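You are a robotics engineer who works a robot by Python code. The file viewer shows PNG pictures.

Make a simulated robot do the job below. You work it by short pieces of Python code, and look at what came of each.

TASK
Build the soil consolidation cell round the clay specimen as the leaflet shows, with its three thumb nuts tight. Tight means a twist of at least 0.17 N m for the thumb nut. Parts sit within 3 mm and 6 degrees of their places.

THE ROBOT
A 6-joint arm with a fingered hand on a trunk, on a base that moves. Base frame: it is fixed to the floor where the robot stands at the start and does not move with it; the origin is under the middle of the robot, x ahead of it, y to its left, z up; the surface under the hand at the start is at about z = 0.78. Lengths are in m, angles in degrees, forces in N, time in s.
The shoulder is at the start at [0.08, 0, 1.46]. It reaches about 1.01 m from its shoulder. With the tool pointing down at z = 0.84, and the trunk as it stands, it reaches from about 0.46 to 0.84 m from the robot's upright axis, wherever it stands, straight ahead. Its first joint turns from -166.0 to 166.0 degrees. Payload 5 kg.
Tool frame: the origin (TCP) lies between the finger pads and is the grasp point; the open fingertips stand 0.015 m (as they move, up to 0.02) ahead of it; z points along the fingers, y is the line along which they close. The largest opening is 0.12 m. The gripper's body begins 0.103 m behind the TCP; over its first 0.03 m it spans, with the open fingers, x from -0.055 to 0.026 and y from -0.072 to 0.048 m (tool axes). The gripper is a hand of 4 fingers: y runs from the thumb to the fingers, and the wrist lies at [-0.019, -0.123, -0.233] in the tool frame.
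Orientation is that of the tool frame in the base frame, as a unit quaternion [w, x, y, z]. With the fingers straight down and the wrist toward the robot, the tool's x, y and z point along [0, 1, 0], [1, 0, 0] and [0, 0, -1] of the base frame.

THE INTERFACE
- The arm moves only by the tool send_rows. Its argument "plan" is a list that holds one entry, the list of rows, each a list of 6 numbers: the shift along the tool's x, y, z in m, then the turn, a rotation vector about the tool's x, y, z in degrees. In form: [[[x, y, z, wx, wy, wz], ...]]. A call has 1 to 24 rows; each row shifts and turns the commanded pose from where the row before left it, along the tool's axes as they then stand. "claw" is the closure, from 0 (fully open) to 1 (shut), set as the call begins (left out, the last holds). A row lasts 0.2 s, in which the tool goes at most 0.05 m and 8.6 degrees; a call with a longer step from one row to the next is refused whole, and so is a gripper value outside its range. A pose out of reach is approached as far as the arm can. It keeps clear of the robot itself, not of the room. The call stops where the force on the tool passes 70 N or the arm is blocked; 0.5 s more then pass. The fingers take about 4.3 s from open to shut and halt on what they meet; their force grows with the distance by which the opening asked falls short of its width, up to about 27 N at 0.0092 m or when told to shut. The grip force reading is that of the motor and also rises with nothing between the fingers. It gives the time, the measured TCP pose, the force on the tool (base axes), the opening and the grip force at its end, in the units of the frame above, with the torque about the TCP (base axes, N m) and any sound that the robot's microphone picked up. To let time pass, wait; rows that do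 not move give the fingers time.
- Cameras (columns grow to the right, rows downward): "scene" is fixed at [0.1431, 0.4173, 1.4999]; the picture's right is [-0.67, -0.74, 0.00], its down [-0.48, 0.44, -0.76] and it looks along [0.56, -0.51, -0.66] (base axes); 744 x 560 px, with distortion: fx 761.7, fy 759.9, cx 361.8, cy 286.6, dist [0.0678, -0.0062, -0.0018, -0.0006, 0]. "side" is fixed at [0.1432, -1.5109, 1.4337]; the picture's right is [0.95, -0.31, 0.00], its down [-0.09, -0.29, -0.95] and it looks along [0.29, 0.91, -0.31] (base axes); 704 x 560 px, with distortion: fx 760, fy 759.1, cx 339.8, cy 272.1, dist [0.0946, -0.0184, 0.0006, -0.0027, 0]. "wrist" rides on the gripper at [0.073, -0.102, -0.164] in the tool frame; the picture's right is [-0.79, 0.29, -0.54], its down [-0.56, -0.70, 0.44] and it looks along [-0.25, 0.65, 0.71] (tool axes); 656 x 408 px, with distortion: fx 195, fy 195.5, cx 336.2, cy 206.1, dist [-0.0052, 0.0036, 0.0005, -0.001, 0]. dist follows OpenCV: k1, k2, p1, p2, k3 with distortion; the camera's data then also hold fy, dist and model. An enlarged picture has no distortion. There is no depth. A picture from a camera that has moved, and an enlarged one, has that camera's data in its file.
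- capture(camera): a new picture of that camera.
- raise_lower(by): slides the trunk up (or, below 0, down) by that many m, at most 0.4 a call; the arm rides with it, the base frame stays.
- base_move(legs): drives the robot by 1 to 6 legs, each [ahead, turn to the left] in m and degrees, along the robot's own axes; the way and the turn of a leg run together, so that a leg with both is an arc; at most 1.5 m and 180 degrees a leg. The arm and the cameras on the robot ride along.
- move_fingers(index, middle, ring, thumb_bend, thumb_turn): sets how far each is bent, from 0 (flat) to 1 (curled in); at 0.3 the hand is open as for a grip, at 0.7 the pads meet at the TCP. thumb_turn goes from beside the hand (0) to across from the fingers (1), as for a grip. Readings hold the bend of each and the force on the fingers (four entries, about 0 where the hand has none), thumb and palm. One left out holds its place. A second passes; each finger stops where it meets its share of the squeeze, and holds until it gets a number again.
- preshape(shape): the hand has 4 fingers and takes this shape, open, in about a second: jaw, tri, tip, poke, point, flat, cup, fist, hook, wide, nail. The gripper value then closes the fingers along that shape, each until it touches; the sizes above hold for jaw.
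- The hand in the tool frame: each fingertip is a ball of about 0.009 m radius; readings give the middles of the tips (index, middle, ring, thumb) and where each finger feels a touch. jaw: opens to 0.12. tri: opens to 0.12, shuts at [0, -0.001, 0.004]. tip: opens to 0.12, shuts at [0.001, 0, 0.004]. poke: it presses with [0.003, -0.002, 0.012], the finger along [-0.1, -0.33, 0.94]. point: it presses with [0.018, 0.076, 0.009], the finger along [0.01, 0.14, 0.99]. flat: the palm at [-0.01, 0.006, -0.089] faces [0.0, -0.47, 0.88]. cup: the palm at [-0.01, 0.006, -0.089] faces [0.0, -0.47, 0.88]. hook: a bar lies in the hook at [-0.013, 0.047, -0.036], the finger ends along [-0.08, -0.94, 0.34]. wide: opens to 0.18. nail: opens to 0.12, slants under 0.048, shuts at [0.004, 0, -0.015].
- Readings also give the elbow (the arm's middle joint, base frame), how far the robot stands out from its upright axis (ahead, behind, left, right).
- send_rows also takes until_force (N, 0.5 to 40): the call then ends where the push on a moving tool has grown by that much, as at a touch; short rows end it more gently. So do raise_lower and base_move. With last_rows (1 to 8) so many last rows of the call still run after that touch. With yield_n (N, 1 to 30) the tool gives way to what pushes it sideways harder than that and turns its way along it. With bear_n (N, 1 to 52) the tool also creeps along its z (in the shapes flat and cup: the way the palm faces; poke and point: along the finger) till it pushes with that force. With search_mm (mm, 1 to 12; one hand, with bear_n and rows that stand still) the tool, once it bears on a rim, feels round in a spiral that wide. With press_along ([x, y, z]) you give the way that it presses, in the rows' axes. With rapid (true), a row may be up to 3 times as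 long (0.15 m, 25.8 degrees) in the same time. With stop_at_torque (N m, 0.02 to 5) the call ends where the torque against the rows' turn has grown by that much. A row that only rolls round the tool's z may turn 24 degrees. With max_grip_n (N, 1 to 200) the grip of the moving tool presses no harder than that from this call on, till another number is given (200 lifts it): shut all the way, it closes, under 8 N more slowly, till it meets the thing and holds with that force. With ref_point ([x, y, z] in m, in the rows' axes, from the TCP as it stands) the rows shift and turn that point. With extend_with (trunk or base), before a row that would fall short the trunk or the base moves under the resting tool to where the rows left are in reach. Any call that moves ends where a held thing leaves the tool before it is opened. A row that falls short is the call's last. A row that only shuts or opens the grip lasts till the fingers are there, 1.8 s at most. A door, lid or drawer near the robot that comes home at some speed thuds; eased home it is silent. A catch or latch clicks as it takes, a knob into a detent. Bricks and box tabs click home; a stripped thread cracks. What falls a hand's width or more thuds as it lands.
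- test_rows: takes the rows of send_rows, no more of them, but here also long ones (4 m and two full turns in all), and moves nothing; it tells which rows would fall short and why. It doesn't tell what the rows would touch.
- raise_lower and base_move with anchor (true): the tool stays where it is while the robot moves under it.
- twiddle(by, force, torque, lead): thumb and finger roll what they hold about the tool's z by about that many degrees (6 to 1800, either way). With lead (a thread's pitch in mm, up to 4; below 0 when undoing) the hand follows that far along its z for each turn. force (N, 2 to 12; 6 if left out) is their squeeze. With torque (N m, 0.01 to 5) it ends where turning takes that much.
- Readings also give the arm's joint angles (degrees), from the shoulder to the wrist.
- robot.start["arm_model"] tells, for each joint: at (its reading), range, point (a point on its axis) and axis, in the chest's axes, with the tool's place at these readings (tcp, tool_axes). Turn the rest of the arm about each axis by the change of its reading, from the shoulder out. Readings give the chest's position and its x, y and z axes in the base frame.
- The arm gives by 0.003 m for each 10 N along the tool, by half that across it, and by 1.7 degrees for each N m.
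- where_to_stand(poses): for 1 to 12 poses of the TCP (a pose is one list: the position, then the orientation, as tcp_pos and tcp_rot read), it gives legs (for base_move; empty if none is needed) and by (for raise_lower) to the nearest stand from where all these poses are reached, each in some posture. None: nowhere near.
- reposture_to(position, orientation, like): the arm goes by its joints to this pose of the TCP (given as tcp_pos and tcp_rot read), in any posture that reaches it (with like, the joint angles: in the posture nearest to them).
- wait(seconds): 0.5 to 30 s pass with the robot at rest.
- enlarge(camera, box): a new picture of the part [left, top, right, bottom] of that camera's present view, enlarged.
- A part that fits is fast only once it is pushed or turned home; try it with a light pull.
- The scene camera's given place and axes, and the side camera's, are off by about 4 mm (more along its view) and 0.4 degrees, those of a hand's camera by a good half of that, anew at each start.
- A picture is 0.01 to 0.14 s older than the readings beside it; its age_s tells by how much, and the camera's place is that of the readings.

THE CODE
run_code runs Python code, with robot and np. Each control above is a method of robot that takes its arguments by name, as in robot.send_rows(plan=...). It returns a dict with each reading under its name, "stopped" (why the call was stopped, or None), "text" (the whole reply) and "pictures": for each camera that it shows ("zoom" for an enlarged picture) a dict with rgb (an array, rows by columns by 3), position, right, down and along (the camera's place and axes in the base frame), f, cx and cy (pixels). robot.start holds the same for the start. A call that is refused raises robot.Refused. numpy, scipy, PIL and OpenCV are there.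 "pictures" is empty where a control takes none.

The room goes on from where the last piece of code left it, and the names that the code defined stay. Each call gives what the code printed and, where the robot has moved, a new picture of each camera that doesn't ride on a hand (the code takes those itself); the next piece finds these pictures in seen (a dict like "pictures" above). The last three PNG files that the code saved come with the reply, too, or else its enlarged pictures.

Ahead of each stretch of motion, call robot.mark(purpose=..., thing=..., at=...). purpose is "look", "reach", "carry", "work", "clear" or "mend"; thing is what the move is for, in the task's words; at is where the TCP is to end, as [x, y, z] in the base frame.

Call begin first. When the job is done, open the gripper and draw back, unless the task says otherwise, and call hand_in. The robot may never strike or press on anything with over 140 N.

Request:
begin()

```text
The code runs in /workdir/runs/start0.
clock: 0.0
tcp_pos: [0.676, -0.2324, 1.0835]
tcp_rot: [0.0, 0.707, 0.707, -0.001]
wrist_force: [-0.3, 0.7, 0.5]
ft_torque: [0.0, 0.01, 0.01]
opening: 0.1195
gripper_force: 0.1
shape: jaw
bend: [0.3, 0.3, 0.3, 0.3, 0.97]
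finger forces: [0.1, 0.1, 0.0, 0.1, 0.1, 0.0]
fingertips: [[0.008, 0.0685, 0.0036], [-0.014, 0.0694, 0.0046], [-0.0366, 0.0691, 0.0], [0.0, -0.0694, 0.0023]]
joint angles: [28.0, 31.7, 0.0, 97.2, 16.5, -95.0, -21.5]
elbow: [0.3016, -0.1131, 1.1321]
trunk travel left (down, up): [-0.739, 0.101]
robot x, y, heading: [-0.0004, 0.001, -0.2]
stands out: [0.768, 0.296, 0.338, 0.338]
chest position: [0.0005, -0.0001, 1.4603]
chest axes: [[1.0, 0.0, -0.0001], [0.0, 1.0, 0.0001], [0.0001, -0.0001, 1.0]]
at 0 s; pictures: scene, side
```

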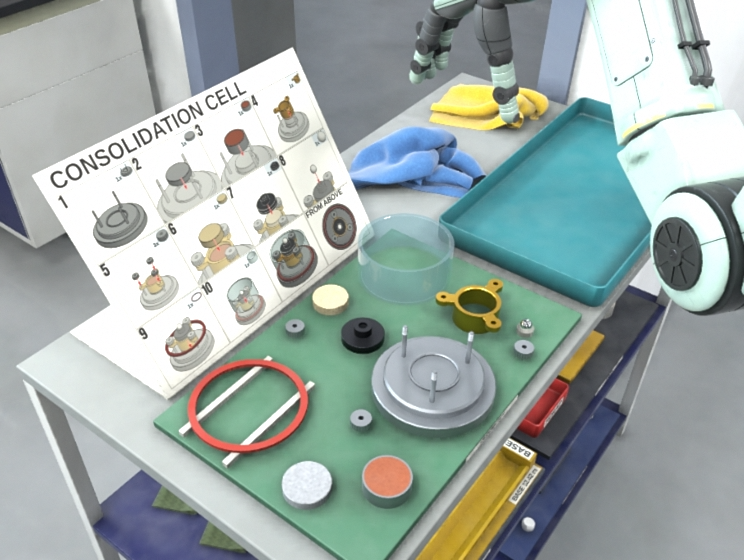

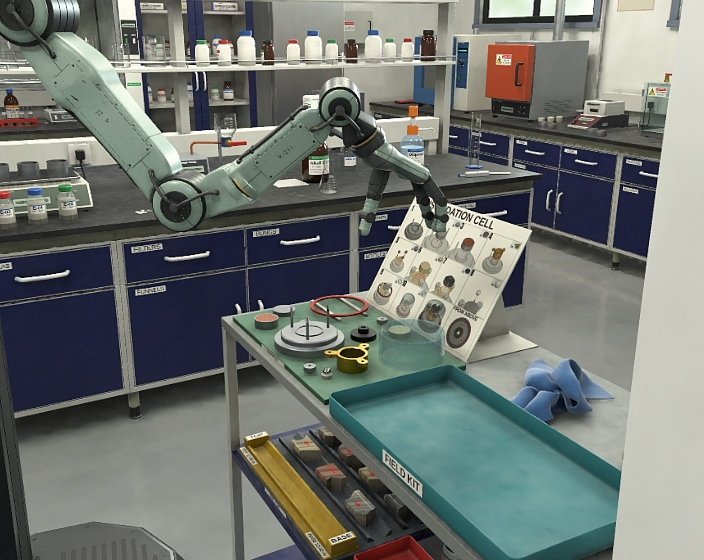

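```python
from PIL import Image
def sv(p,name):
    Image.fromarray(np.asarray(p['rgb']).astype(np.uint8)).save(name)
def zoom(cam,box,name=None):
    r=robot.enlarge(camera=cam,box=box)
    p=r['pictures']['zoom']
    if name: sv(p,name)
    return p
a=zoom('scene',[30,120,210,270],'a.png')
b=zoom('scene',[180,40,370,200],'b.png')
c=zoom('scene',[90,200,270,400],'c.png')
print({k:v for k,v in a.items() if k!='rgb'},a['rgb'].shape)
print(robot.start.keys()); print(robot.start['arm_model'])
```

```text
{'position': array([0.1431, 0.4173, 1.4999]), 'right': array([-0.6743, -0.7385,  0.    ]), 'down': array([-0.4842,  0.4421, -0.7551]), 'along': array([ 0.5576, -0.5091, -0.6556]), 'f': 2874.3, 'cx': 1274.2, 'cy': 625.2, 'age_s': 0.135} (564, 744, 3)
dict_keys(['stopped', 'text', 'clock', 'tcp_pos', 'tcp_rot', 'wrist_force', 'ft_torque', 'opening', 'gripper_force', 'shape', 'bend', 'finger forces', 'fingertips', 'joint angles', 'elbow', 'trunk travel left (down, up)', 'robot x, y, heading', 'stands out', 'chest position', 'chest axes', 'pictures', 'arm_model'])
{'at': [28.01, 31.7, 0.0, 97.2, 16.46, -95.04, -21.5], 'range': [[-164.0, 164.0], [-66.0, 124.0], [0.0, 0.0], [2.0, 147.0], [-164.0, 164.0], [-115.0, 115.0], [-172.0, 172.0]], 'point': [[0.0799, 0.0001, 0.1051], [0.0799, 0.0001, 0.0001], [0.1365, -0.03, -0.1038], [0.2979, -0.1158, -0.3259], [0.394, -0.167, -0.2877], [0.5528, -0.2514, -0.1426], [0.595, -0.2515, -0.1985]], 'axis': [[0.0001, -0.0001, -1.0], [-0.4696, -0.8829, 0.0], [0.0, 0.0, 0.0], [-0.4696, -0.8829, 0.0], [0.687, -0.3654, 0.6281], [-0.2932, -0.9303, -0.2205], [0.6019, -0.0004, -0.7986]], 'slides': [False, False, False, False, False, False, False], 'tcp': [0.6758, -0.2321, -0.3756], 'tool_axes': [[0.0005, 1.0, -0.0001], [1.0, -0.0005, 0.0001], [0.0001,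 -0.0001, -1.0]]}
at 0 s; pictures: a.png, b.png, c.png
```

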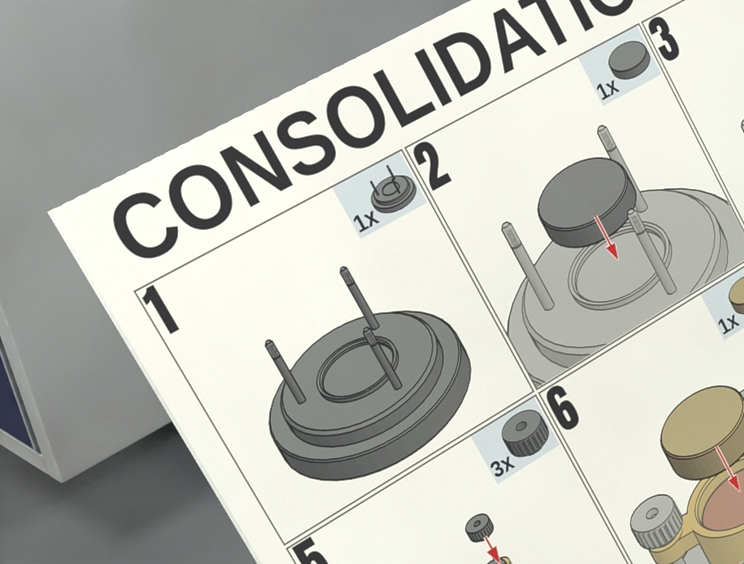

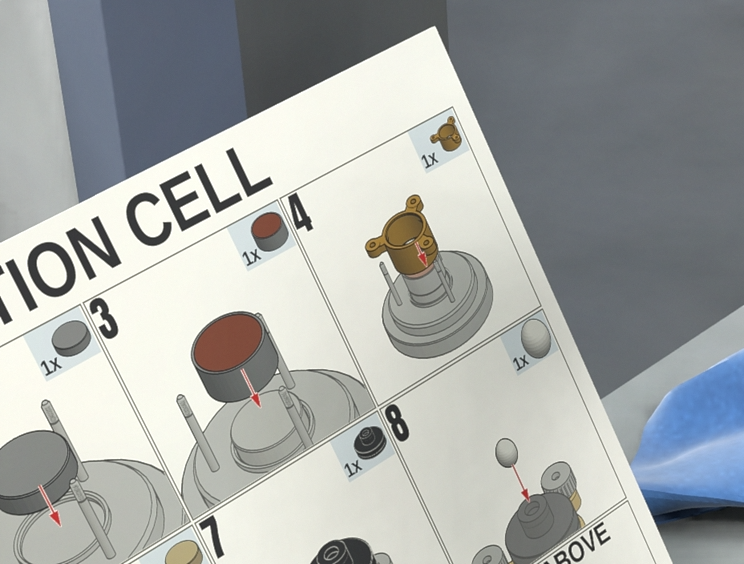

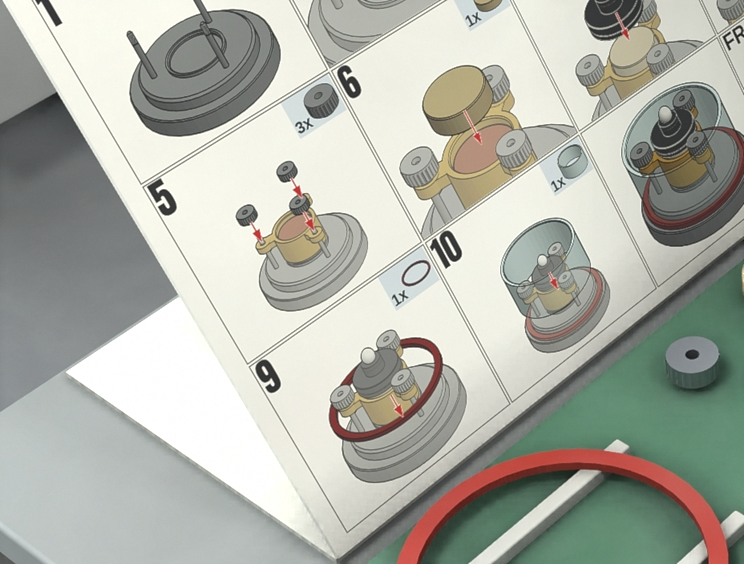

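```python
a=zoom('scene',[240,170,380,300],'a.png')
b=zoom('scene',[350,260,560,440],'b.png')
c=zoom('scene',[260,380,440,530],'c.png')
```

```text
at 0 s; pictures: a.png, b.png, c.png
```

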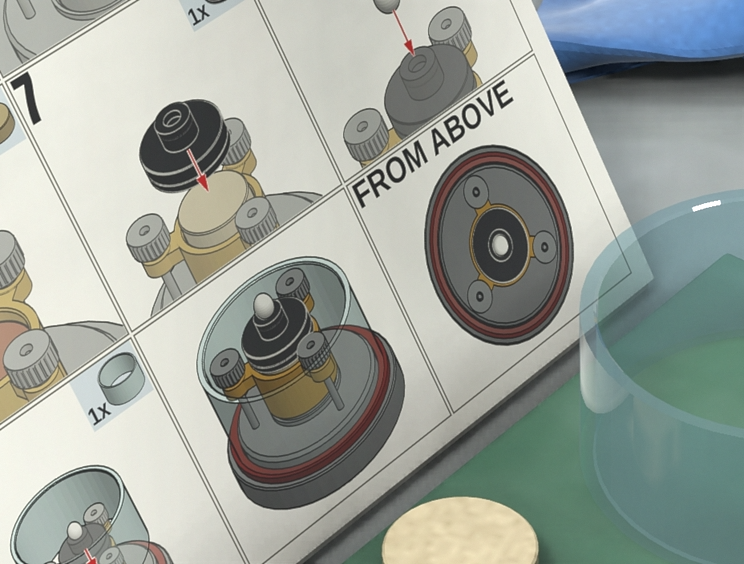

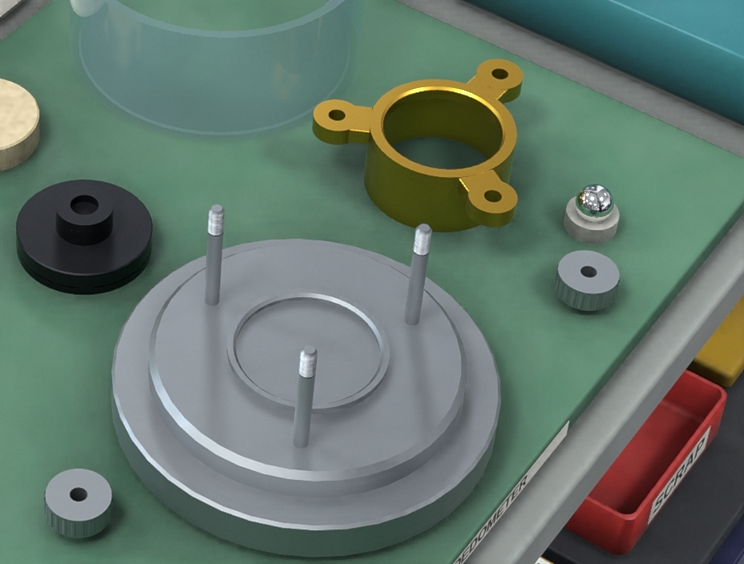

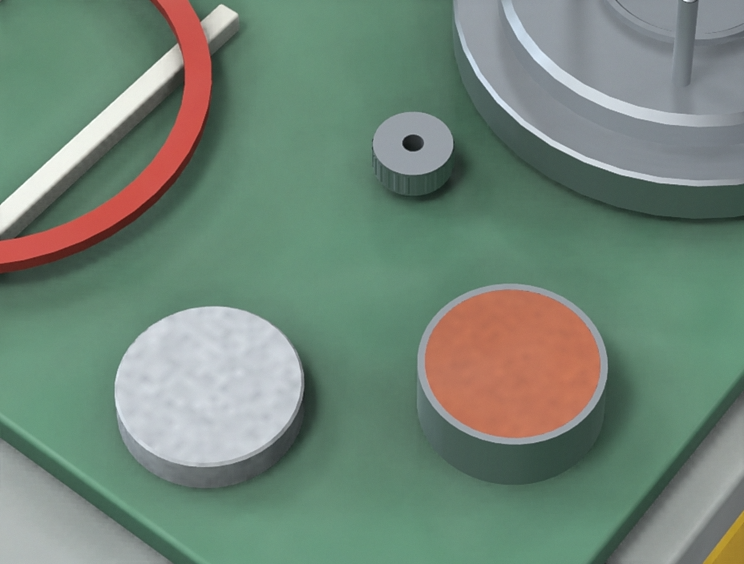

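```python
a=zoom('scene',[270,200,470,370],'a.png')
b=zoom('side',[245,285,365,385],'b.png')
c=zoom('side',[335,290,455,390],'c.png')
```

```text
at 0 s; pictures: a.png, b.png, c.png
```

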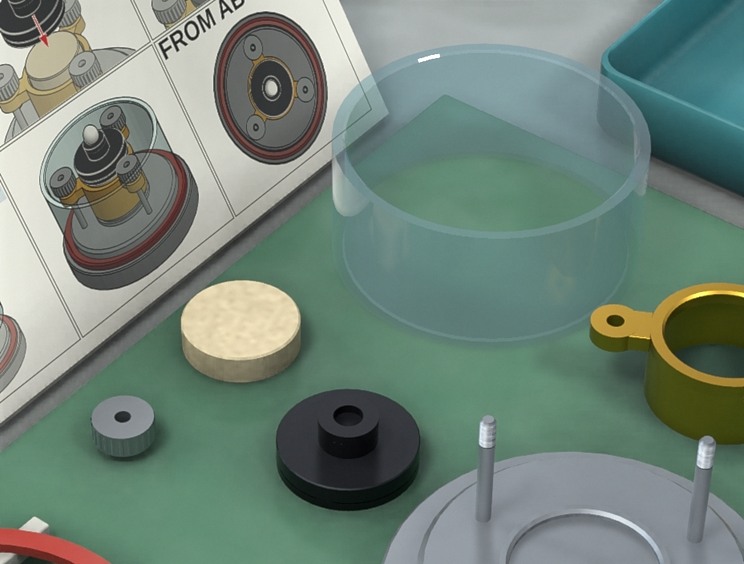

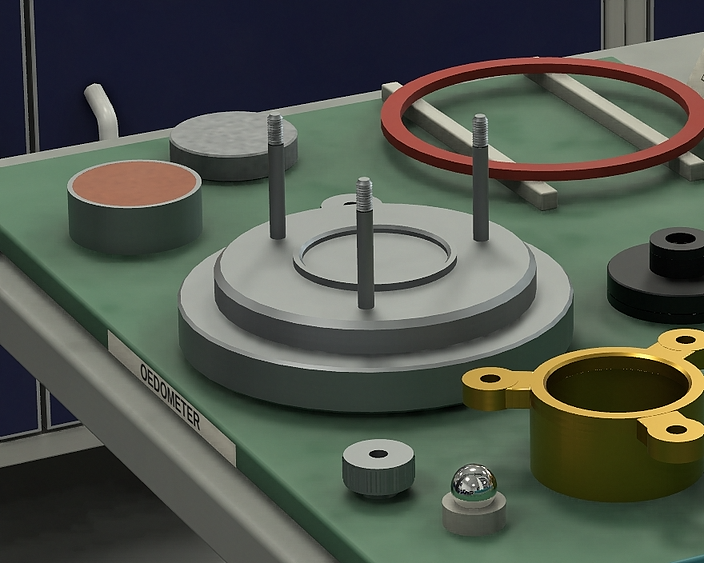

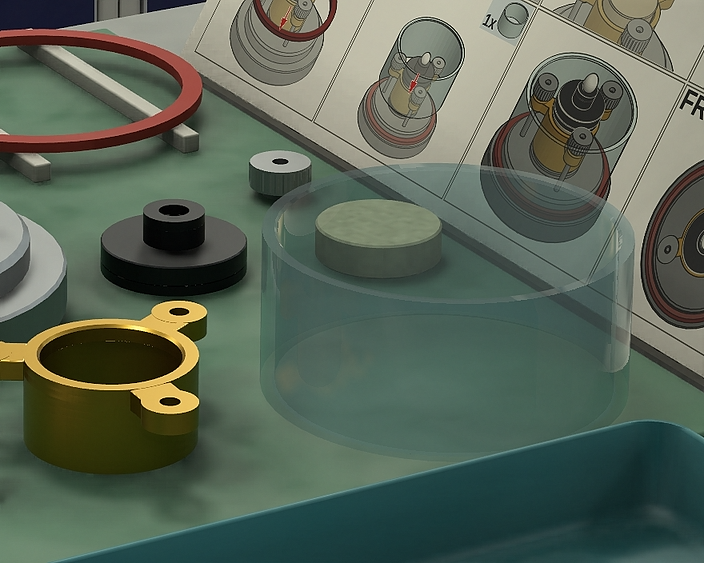

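```python
import cv2, pickle
from scipy.spatial.transform import Rotation as Rot
from scipy.optimize import least_squares
r=robot.capture(camera='wrist'); w0=r['pictures']['wrist']; sv(w0,'a.png')
print({k:v for k,v in w0.items() if k!='rgb'})
print(r['text'])
for c in ['scene','side']:
    print({k:v for k,v in robot.start['pictures'][c].items() if k!='rgb'})
b=zoom('scene',[170,340,330,480],'b.png')
c=zoom('scene',[390,0,560,135],'c.png')
```

```text
{'position': array([ 0.5745, -0.1585,  1.2489]), 'right': array([ 0.2886, -0.79  ,  0.541 ]), 'down': array([-0.6999, -0.5596, -0.4439]), 'along': array([ 0.6534, -0.2505, -0.7144]), 'f': 195.0, 'cx': 336.2, 'cy': 206.1, 'fy': 195.5, 'dist': array([-0.0052,  0.0036,  0.0005, -0.001 ,  0.    ]), 'model': 'radial', 'age_s': 0.14}
taken
{'position': array([0.1431, 0.4173, 1.4999]), 'right': array([-0.6743, -0.7385,  0.    ]), 'down': array([-0.4842,  0.4421, -0.7551]), 'along': array([ 0.5576, -0.5091, -0.6556]), 'f': 761.7, 'cx': 361.8, 'cy': 286.6, 'fy': 759.9, 'dist': array([ 0.0678, -0.0062, -0.0018, -0.0006,  0.    ]), 'model': 'radial', 'age_s': 0.135}
{'position': array([ 0.1432, -1.5109,  1.4337]), 'right': array([ 0.9515, -0.3077,  0.    ]), 'down': array([-0.0943, -0.2916, -0.9519]), 'along': array([ 0.2929,  0.9057, -0.3065]), 'f': 760.0, 'cx': 339.8, 'cy': 272.1, 'fy': 759.1, 'dist': array([ 0.0946, -0.0184,  0.0006, -0.0027,  0.    ]), 'model': 'radial', 'age_s': 0.127}
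at 0 s; pictures: a.png, b.png, c.png
```

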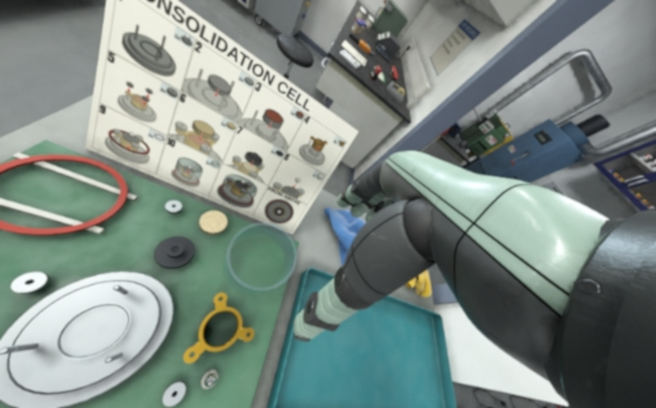

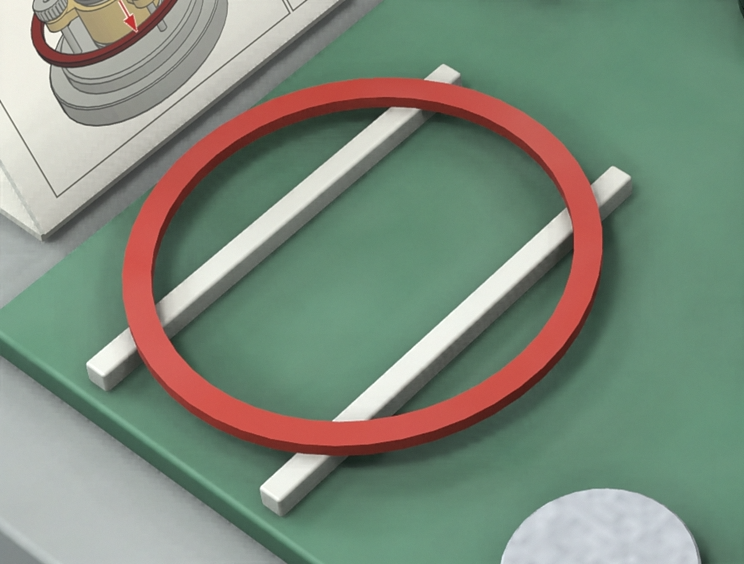

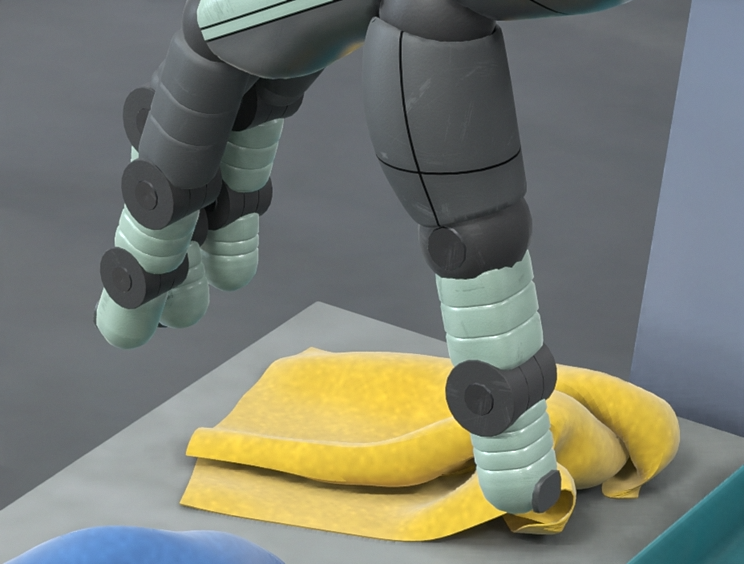

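```python
def camR(p): 
    R=np.array([p['right'],p['down'],p['along']],float)
    U,_,Vt=np.linalg.svd(R); return U@Vt
def ray(p,u,v):
    d=np.array([(u-p['cx'])/p['f'],(v-p['cy'])/p.get('fy',p['f']),1.])
    if 'dist' in p and p['dist'] is not None:
        K=np.array([[p['f'],0,p['cx']],[0,p['fy'],p['cy']],[0,0,1]])
        d[:2]=cv2.undistortPoints(np.array([[[u,v]]],float),K,np.array(p['dist']))[0,0]
    d=camR(p).T@d
    return np.array(p['position'],float),d/np.linalg.norm(d)
def proj(p,X):
    X=np.atleast_2d(np.array(X,float))
    c=(X-np.array(p['position']))@camR(p).T
    x=c[:,0]/c[:,2]; y=c[:,1]/c[:,2]
    if 'dist' in p and p['dist'] is not None:
        k1,k2,p1,p2,k3=p['dist']; r2=x*x+y*y; s=1+k1*r2+k2*r2**2+k3*r2**3
        x,y=x*s+2*p1*x*y+p2*(r2+2*x*x), y*s+p1*(r2+2*y*y)+2*p2*x*y
    return np.stack([p['f']*x+p['cx'],p.get('fy',p['f'])*y+p['cy']],1)
def onz(p,u,v,z):
    o,d=ray(p,u,v); return o+d*(z-o[2])/d[2]
def tri(*obs):
    A=np.zeros((3,3));b=np.zeros(3);rs=[]
    for p,u,v in obs:
        o,d=ray(p,u,v); M=np.eye(3)-np.outer(d,d);A+=M;b+=M@o;rs.append((o,M))
    X=np.linalg.solve(A,b)
    return X,[np.linalg.norm(M@(X-o)) for o,M in rs]
np.set_printoptions(precision=4,suppress=True,linewidth=150)
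Z={}
Z['sc_base']=zoom('scene',[368,320,504,434],'a.png')
Z['si_base']=zoom('side',[255,290,365,378],'b.png')
Z['wr_base']=zoom('wrist',[0,250,270,408],'c.png')
for k,p in Z.items(): print(k,p['f'],p['cx'],p['cy'],p['rgb'].shape)
```

```text
sc_base 3767.8 5.4 -165.4 (564, 744, 3)
si_base 4867.4 542.1 -114.7 (563, 704, 3)
wr_base 485.6 820.1 -97.9 (412, 656, 3)
at 0 s; pictures: a.png, b.png, c.png
```

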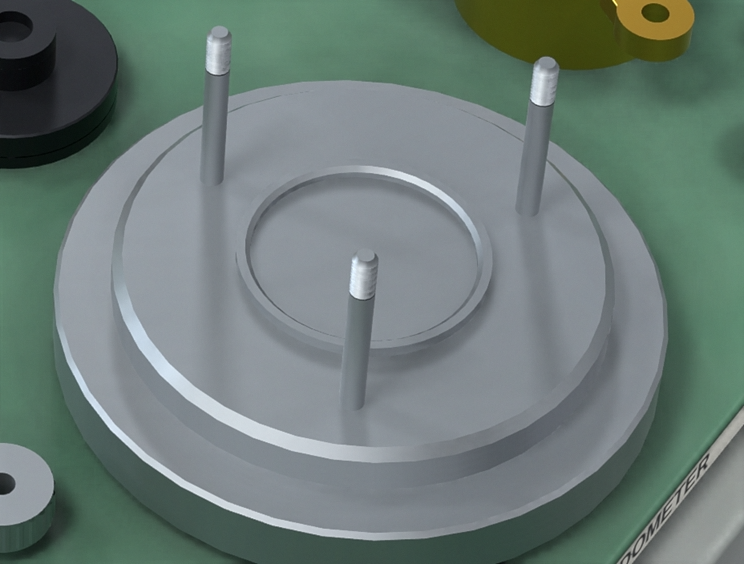

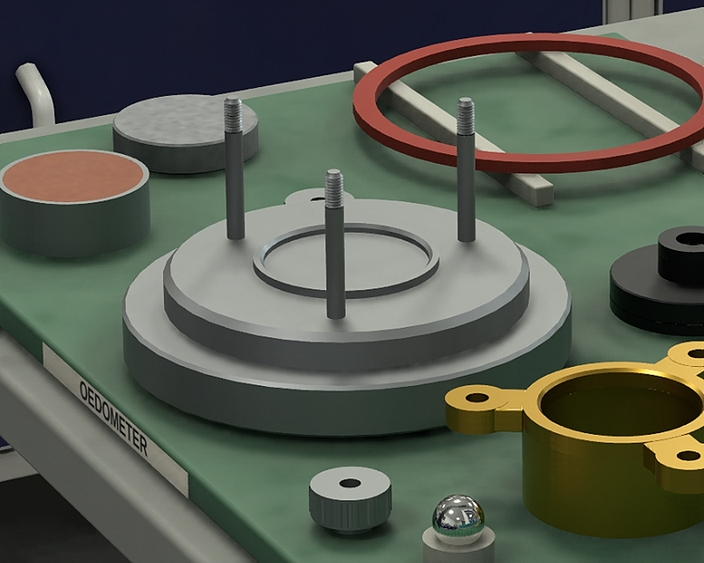

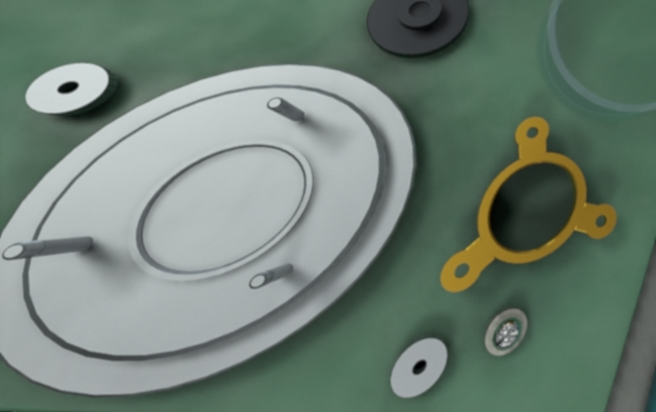

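```python
S,D,W=Z['sc_base'],Z['si_base'],Z['wr_base']
for n,s,d,w in [('A',(219,31),(465,100),(274,104)),('B',(546,62),(333,172),(256,281)),('C',(365,255),(232,100),(14,251))]:
    print(n,tri((S,*s),(D,*d)),tri((S,*s),(W,*w)),tri((D,*d),(W,*w)))
for n,s,d in [('A',(212,181),(467,239)),('B',(527,210),(336,316)),('C',(353,402),(236,237))]:
    print(n,tri((S,*s),(D,*d)))
Z['sc_col']=zoom('scene',[425,270,549,363],'a.png')
Z['si_col']=zoom('side',[290,320,390,400],'b.png')
Z['wr_col']=zoom('wrist',[140,285,280,408],'c.png')
```

```text
A (array([ 0.5874, -0.0592,  0.8714]), [np.float64(0.002073678130789319), np.float64(0.002073678130789316)]) (array([ 0.5852, -0.0573,  0.876 ]), [np.float64(0.001600721462310725), np.float64(0.001600721462310905)]) (array([ 0.5852, -0.0569,  0.8695]), [np.float64(0.0012134472316481216), np.float64(0.0012134472316482714)])
B (array([ 0.5279, -0.1094,  0.8712]), [np.float64(0.0018975353581630698), np.float64(0.0018975353581630577)]) (array([ 0.5255, -0.1067,  0.8766]), [np.float64(0.0015986189682053078), np.float64(0.0015986189682053555)]) (array([ 0.525 , -0.1074,  0.8699]), [np.float64(0.0017475091420676944), np.float64(0.001747509142067583)])
C (array([ 0.5144, -0.0331,  0.8704]), [np.float64(0.0020597355436492914), np.float64(0.002059735543649267)]) (array([ 0.5122, -0.0305,  0.8761]), [np.float64(0.0013970015334400262), np.float64(0.0013970015334398814)]) (array([ 0.5116, -0.0296,  0.8687]), [np.float64(0.0019054183782461574), np.float64(0.0019054183782461686)])
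A (array([ 0.5874, -0.0588,  0.821 ]), [np.float64(0.0012836881615893008), np.float64(0.0012836881615893682)])
B (array([ 0.5279, -0.1091,  0.821 ]), [np.float64(0.0014195374729484688), np.float64(0.0014195374729483923)])
C (array([ 0.5144, -0.0329,  0.8209]), [np.float64(0.0014405126833320352), np.float64(0.0014405126833320066)])
at 0 s; pictures: a.png, b.png, c.png
```

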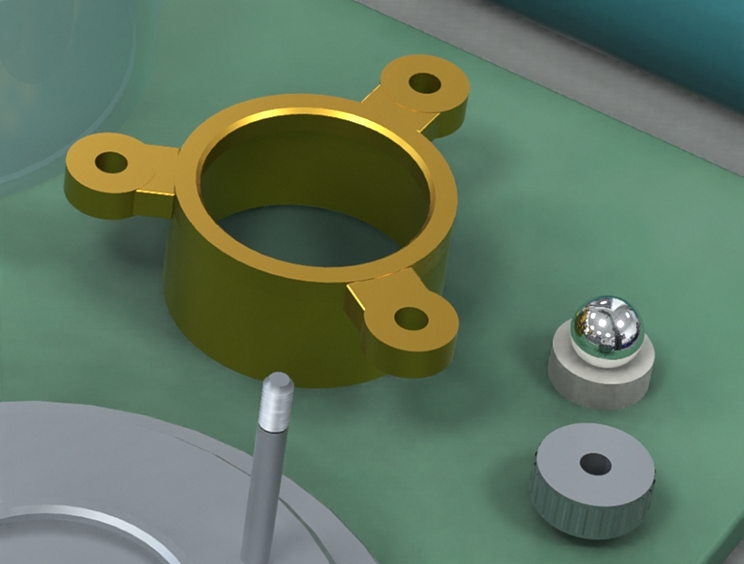

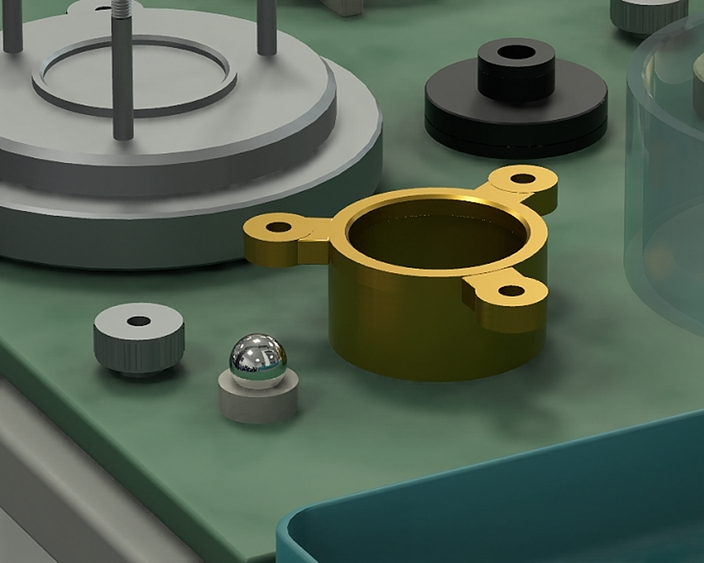

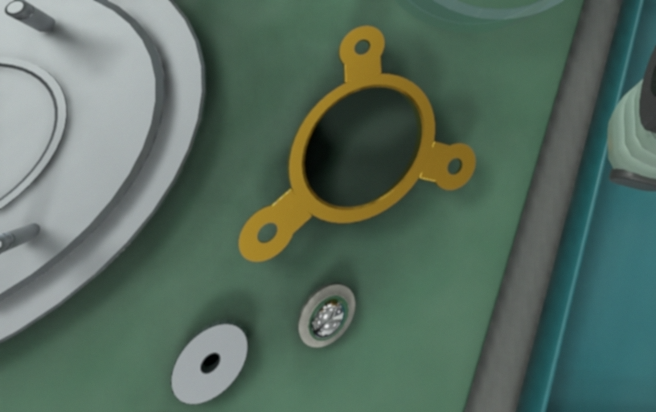

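```python
Z['sc_cap']=zoom('scene',[272,272,396,365],'a.png')
Z['si_cap']=zoom('side',[340,295,440,375],'b.png')
Z['wr_cap']=zoom('wrist',[140,185,305,295],'c.png')
```

```text
at 0 s; pictures: a.png, b.png, c.png
```

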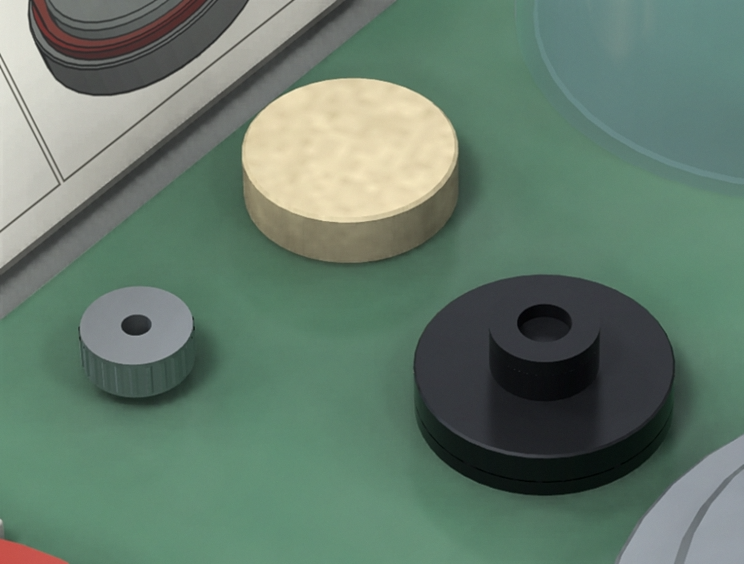

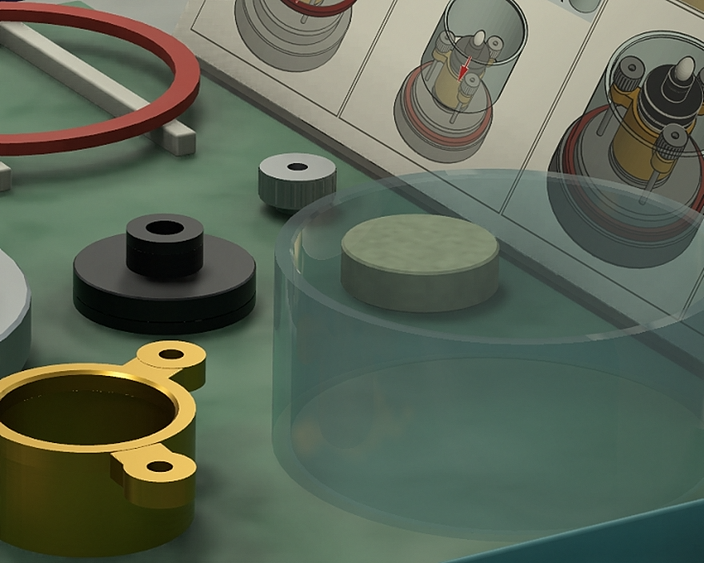

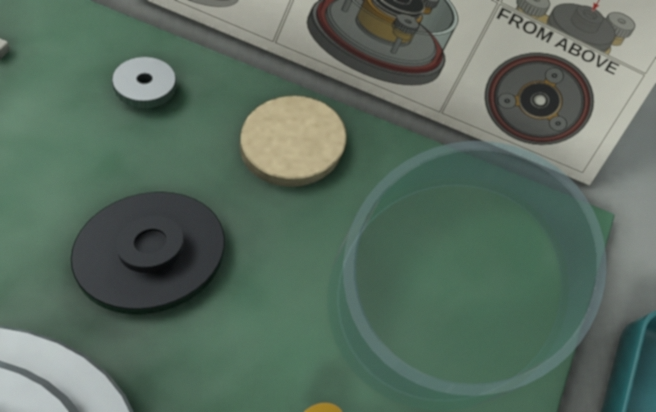

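```python
Z['sc_st']=zoom('scene',[275,402,425,515],'a.png')
Z['si_st']=zoom('side',[240,280,340,360],'b.png')
Z['wr_gas']=zoom('wrist',[0,140,160,305],'c.png')
```

```text
at 0 s; pictures: a.png, b.png, c.png
```

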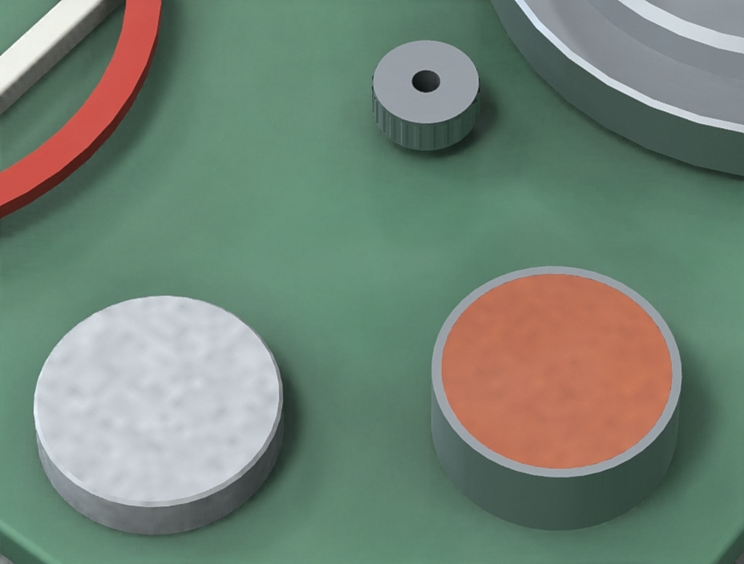

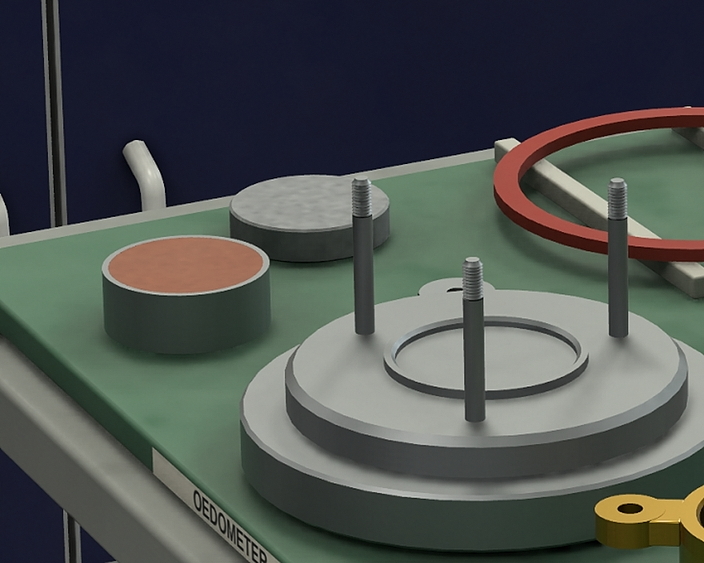

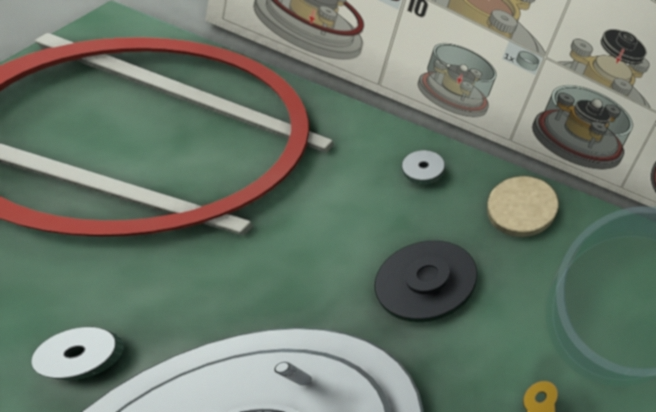

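```python
Z['sc_gas']=zoom('scene',[170,345,330,470],'a.png')
Z['si_gas']=zoom('side',[290,270,390,350],'b.png')
Z['si_hand']=zoom('side',[340,145,465,245],'c.png')
Z['sc_hand']=zoom('scene',[390,0,560,135])
```

```text
at 0 s; pictures: a.png, b.png, c.png
```

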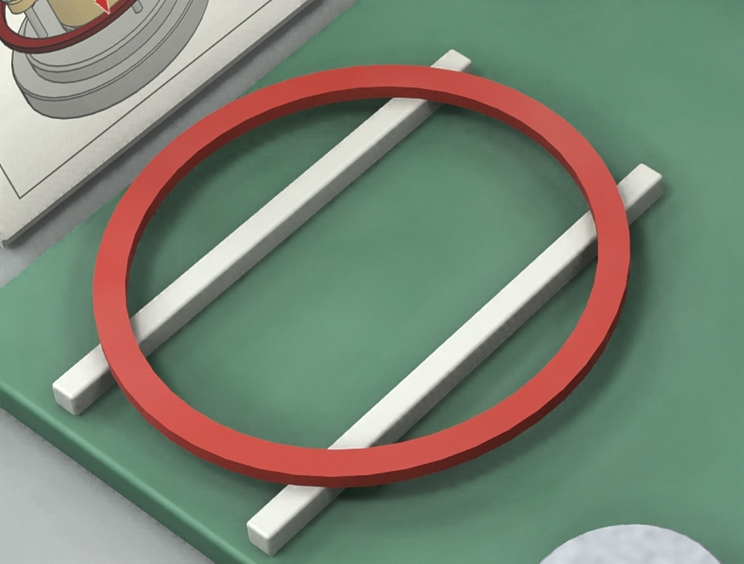

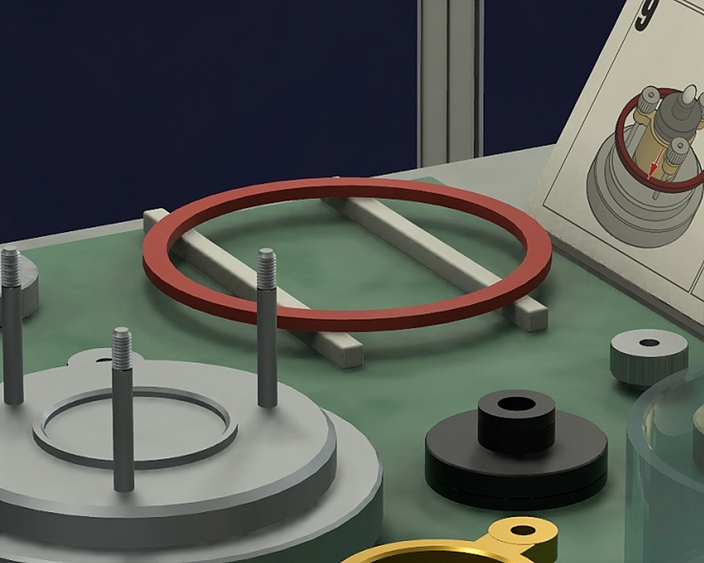

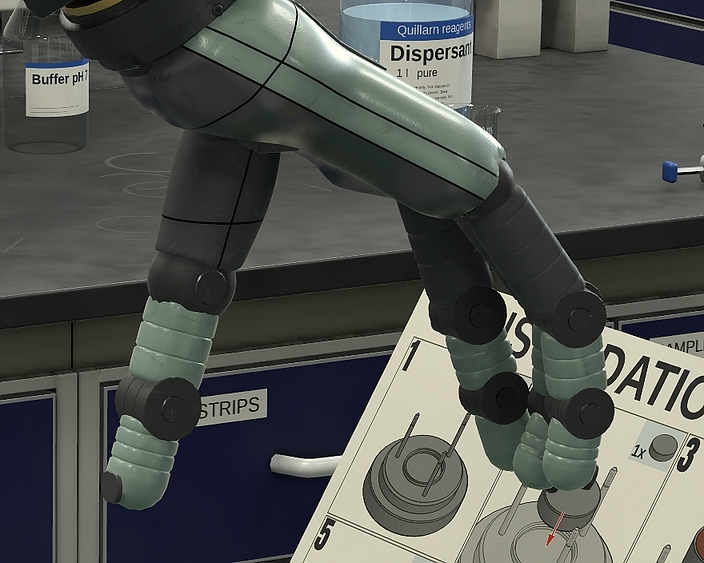

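```python
def Rq(q): return Rot.from_quat([q[1],q[2],q[3],q[0]]).as_matrix()
def tips(r): return np.array(r['tcp_pos'])+np.array(r['fingertips'])@Rq(r['tcp_rot']).T
def circ(c,r,n=90):
    a=np.linspace(0,2*np.pi,n); return np.array(c)+r*np.stack([np.cos(a),np.sin(a),0*a],1)
def draw(p,name,pts=(),circs=(),balls=(),lines=(),scale=1):
    im=np.ascontiguousarray(np.asarray(p['rgb']).astype(np.uint8)).copy()
    if scale!=1: im=cv2.resize(im,None,fx=scale,fy=scale,interpolation=cv2.INTER_CUBIC)
    f=lambda X:((proj(p,X)+0.5)*scale-0.5)
    for X in pts:
        u=f(X)[0]; cv2.drawMarker(im,(int(round(u[0])),int(round(u[1]))),(255,0,255),cv2.MARKER_CROSS,9,1)
    for c,r in circs:
        for u in f(circ(c,r,73)): cv2.circle(im,(int(u[0]*16),int(u[1]*16)),12,(255,0,255),-1,cv2.LINE_AA,4)
    for c,r in balls:
        o=np.array(p['position']); d=np.array(c)-o; d/=np.linalg.norm(d); e1=np.cross(d,[0,0,1.]);e1/=np.linalg.norm(e1);e2=np.cross(d,e1)
        a=np.linspace(0,2*np.pi,37)
        for u in f(np.array(c)+r*(np.outer(np.cos(a),e1)+np.outer(np.sin(a),e2))): cv2.circle(im,(int(u[0]*16),int(u[1]*16)),12,(255,0,0),-1,cv2.LINE_AA,4)
    for L in lines:
        cv2.polylines(im,[(f(L)*16).astype(np.int32)],False,(0,0,255),1,cv2.LINE_AA,4)
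    if name: Image.fromarray(im).save(name)
    return im
T0=tips(robot.start); print(T0)
draw(Z['sc_hand'],'a.png',balls=[(t,0.009) for t in T0]); draw(Z['si_hand'],'b.png',balls=[(t,0.009) for t in T0])
Z['wr_hand']=zoom('wrist',[250,170,450,350]); draw(Z['wr_hand'],'c.png',balls=[(t,0.009) for t in T0]);
```

```text
[[ 0.7445 -0.2244  1.0798]
 [ 0.7454 -0.2464  1.0788]
 [ 0.7451 -0.269   1.0835]
 [ 0.6066 -0.2324  1.0813]]
at 0 s; pictures: a.png, b.png, c.png
```

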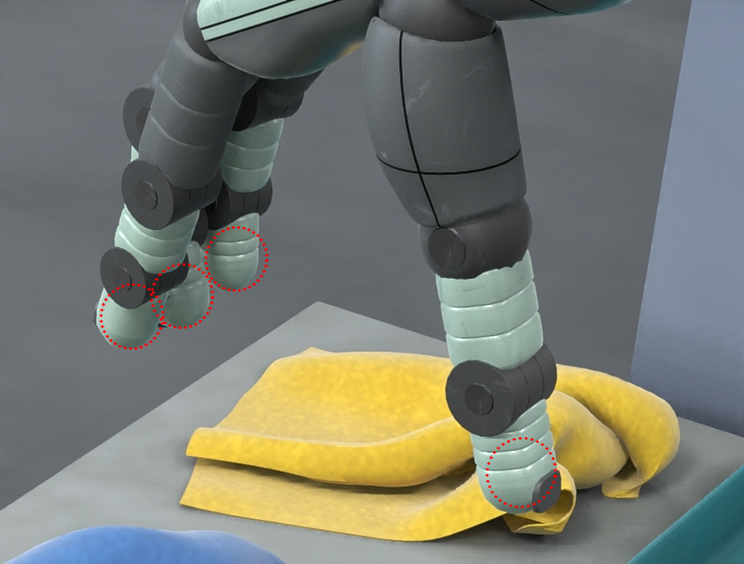

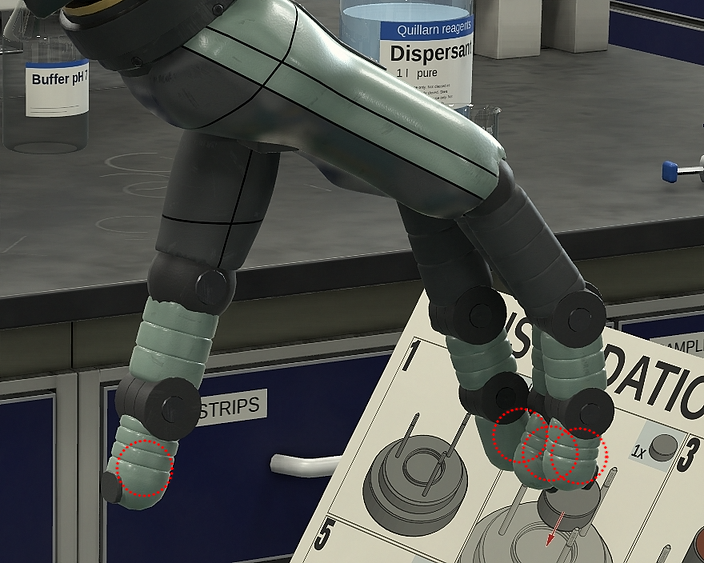

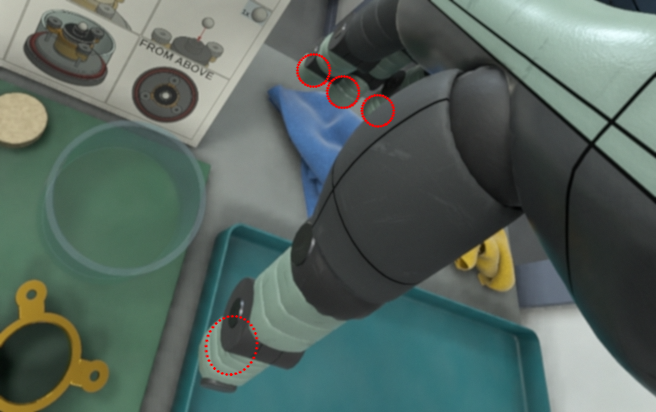

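```python
OBS={
'A':[('sc_base',219,31),('si_base',465,100),('wr_base',274,104)],
'B':[('sc_base',546,62),('si_base',333,172),('wr_base',256,281)],
'C':[('sc_base',365,255),('si_base',232,100),('wr_base',14,251)],
'E1':[('sc_col',111,162),('si_col',522,178),('wr_col',363,47)],
'E2':[('sc_col',425,83),('si_col',512,291),('wr_col',455,166)],
'E3':[('sc_col',411,319),('si_col',279,227),('wr_col',267,233)],
'ball':[('sc_col',607,332),('si_col',258,362),('wr_col',328,318)],
'n1':[('sc_col',596,464),('si_col',139,321),('wr_col',210,363)],
'n2':[('sc_cap',136,325),('si_cap',298,167),('wr_cap',144,78)],
'n3':[('sc_st',426,81),('si_st',456,290),('wr_gas',74,351.5)],
'cap':[('sc_cap',544.5,323),('si_cap',164.5,227.5),('wr_cap',150,242)],
'tan':[('sc_cap',350,149),('si_cap',420,243),('wr_cap',293,137)],
'grey':[('sc_st',158,399),('si_st',310,203)],
'spec':[('sc_st',557,371),('si_st',186,265)],
}
KN=[(T0[0],'sc_hand',128,319),(T0[1],'sc_hand',183,299),(T0[2],'sc_hand',233,265),(T0[3],'sc_hand',517,478),
    (T0[3],'si_hand',137,479),(T0[2],'si_hand',568,466),(T0[1],'si_hand',538,463)]
def corr(p,x,local=False):
    q=dict(p); R=camR(p)
    R2=Rot.from_rotvec(np.radians(x[3:6])).as_matrix()@R
    q['right'],q['down'],q['along']=R2
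    q['position']=np.array(p['position'])+R.T@(np.array(x[:3])*1e-3)
    return q
ci={'sc':0,'si':1,'wr':2}
names=list(OBS)
def res(x,verbose=False):
    C=x[:18].reshape(3,6); P=dict(zip(names,x[18:].reshape(-1,3))); out=[]
    Q={k:corr(p,C[ci[k[:2]]]) for k,p in Z.items()}
    for n in names:
        for k,u,v in OBS[n]:
            e=proj(Q[k],P[n])[0]-[u,v]; out+=list(e/1.0)
            if verbose: print(n,k,e.round(1))
    for X,k,u,v in KN:
        e=proj(Q[k],X)[0]-[u,v]; out+=list(e/4)
        if verbose: print(k,e.round(1))
    out+=list(C[0]/[3,3,5,.3,.3,.3])+list(C[1]/[3,3,5,.3,.3,.3])+list(C[2]/[2,2,3,.2,.2,.2])
    for g in [('A','B','C'),('E1','E2','E3'),('n1','n2','n3')]:
        z=np.array([P[n][2] for n in g]); out+=list((z-z.mean())/1e-4)
    return np.array(out)
x0=np.concatenate([np.zeros(18)]+[tri(*[(Z[k],u,v) for k,u,v in OBS[n]])[0] for n in names])
s=least_squares(res,x0,x_scale='jac'); res(s.x,True)
CC=s.x[:18].reshape(3,6); P=dict(zip(names,s.x[18:].reshape(-1,3))); print(CC)
for n in names: print(n,P[n])
cov=np.linalg.inv(s.jac.T@s.jac); print(np.sqrt(np.diag(cov))[:24])
```

```text
A sc_base [0.4 0.9]
A si_base [0.4 0.1]
A wr_base [ 0.3 -0.7]
B sc_base [0.1 1.1]
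B si_base [ 0.2 -0.3]
B wr_base [ 0.8 -0.1]
C sc_base [ 0.4 -0.2]
C si_base [ 0.7 -1.8]
C wr_base [-0.2  0.4]
E1 sc_col [0.2 0.4]
E1 si_col [1.  0.4]
E1 wr_col [-0.9  0.2]
E2 sc_col [-0.1 -0.2]
E2 si_col [-0.1 -0.1]
E2 wr_col [0.  0.2]
E3 sc_col [ 0.  -0.4]
E3 si_col [-0.4 -0.1]
E3 wr_col [-0.1 -0.3]
ball sc_col [ 0.1 -0.3]
ball si_col [-0.4  0.2]
ball wr_col [-0.2 -0.6]
n1 sc_col [-0.1 -0.4]
n1 si_col [-0.3 -0.3]
n1 wr_col [-0.  0.]
n2 sc_cap [-0.2  0.1]
n2 si_cap [ 0.2 -0.6]
n2 wr_cap [0.2 1. ]
n3 sc_st [-0.2  0. ]
n3 si_st [0.8 1. ]
n3 wr_gas [-0.6  0.5]
cap sc_cap [0.3 0.1]
cap si_cap [0.3 0. ]
cap wr_cap [-0.3 -0.6]
tan sc_cap [-0.1  0.3]
tan si_cap [-0.5 -0.2]
tan wr_cap [ 1.2 -0.3]
grey sc_st [-0.3 -0.5]
grey si_st [-0.7  0.5]
spec sc_st [-0.4 -0.5]
spec si_st [-0.9  0.5]
sc_hand [0.5 0.2]
sc_hand [-4.4 -0.3]
sc_hand [-0.1 -3.3]
sc_hand [ 1.5 -1.9]
si_hand [-1.3  2.2]
si_hand [0.4 1.3]
si_hand [1.8 1.7]
[[-1.523  -0.5156  1.7492 -0.0403 -0.1704  0.0604]
 [ 1.4831 -2.432  -5.3442 -0.0731 -0.0331 -0.2098]
 [ 0.8133 -0.5768  4.6433 -0.0831  0.0412  0.0088]]
A [ 0.5879 -0.0596  0.8747]
B [ 0.5283 -0.1093  0.8747]
C [ 0.5149 -0.033   0.8746]
E1 [ 0.6292 -0.1757  0.8249]
E2 [ 0.6001 -0.2479  0.8249]
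E3 [ 0.5522 -0.1862  0.8248]
ball [ 0.532  -0.2314  0.8062]
n1 [ 0.5079 -0.1969  0.807 ]
n2 [ 0.7341 -0.0055  0.807 ]
n3 [0.5624 0.0341 0.8071]
cap [ 0.6669 -0.0649  0.817 ]
tan [ 0.7468 -0.0779  0.8067]
grey [0.5386 0.1344 0.8043]
spec [0.4815 0.0699 0.8126]
[1.9024 1.8271 2.6988 0.1044 0.1131 0.0832 2.2924 1.7806 3.9036 0.0677 0.0918 0.1003 1.0196 1.0723 1.1453 0.1202 0.1358 0.1289 0.0008 0.0009 0.0009
 0.0008 0.0009 0.0009]
at 0 s; pictures: none, as the robot has not moved
```

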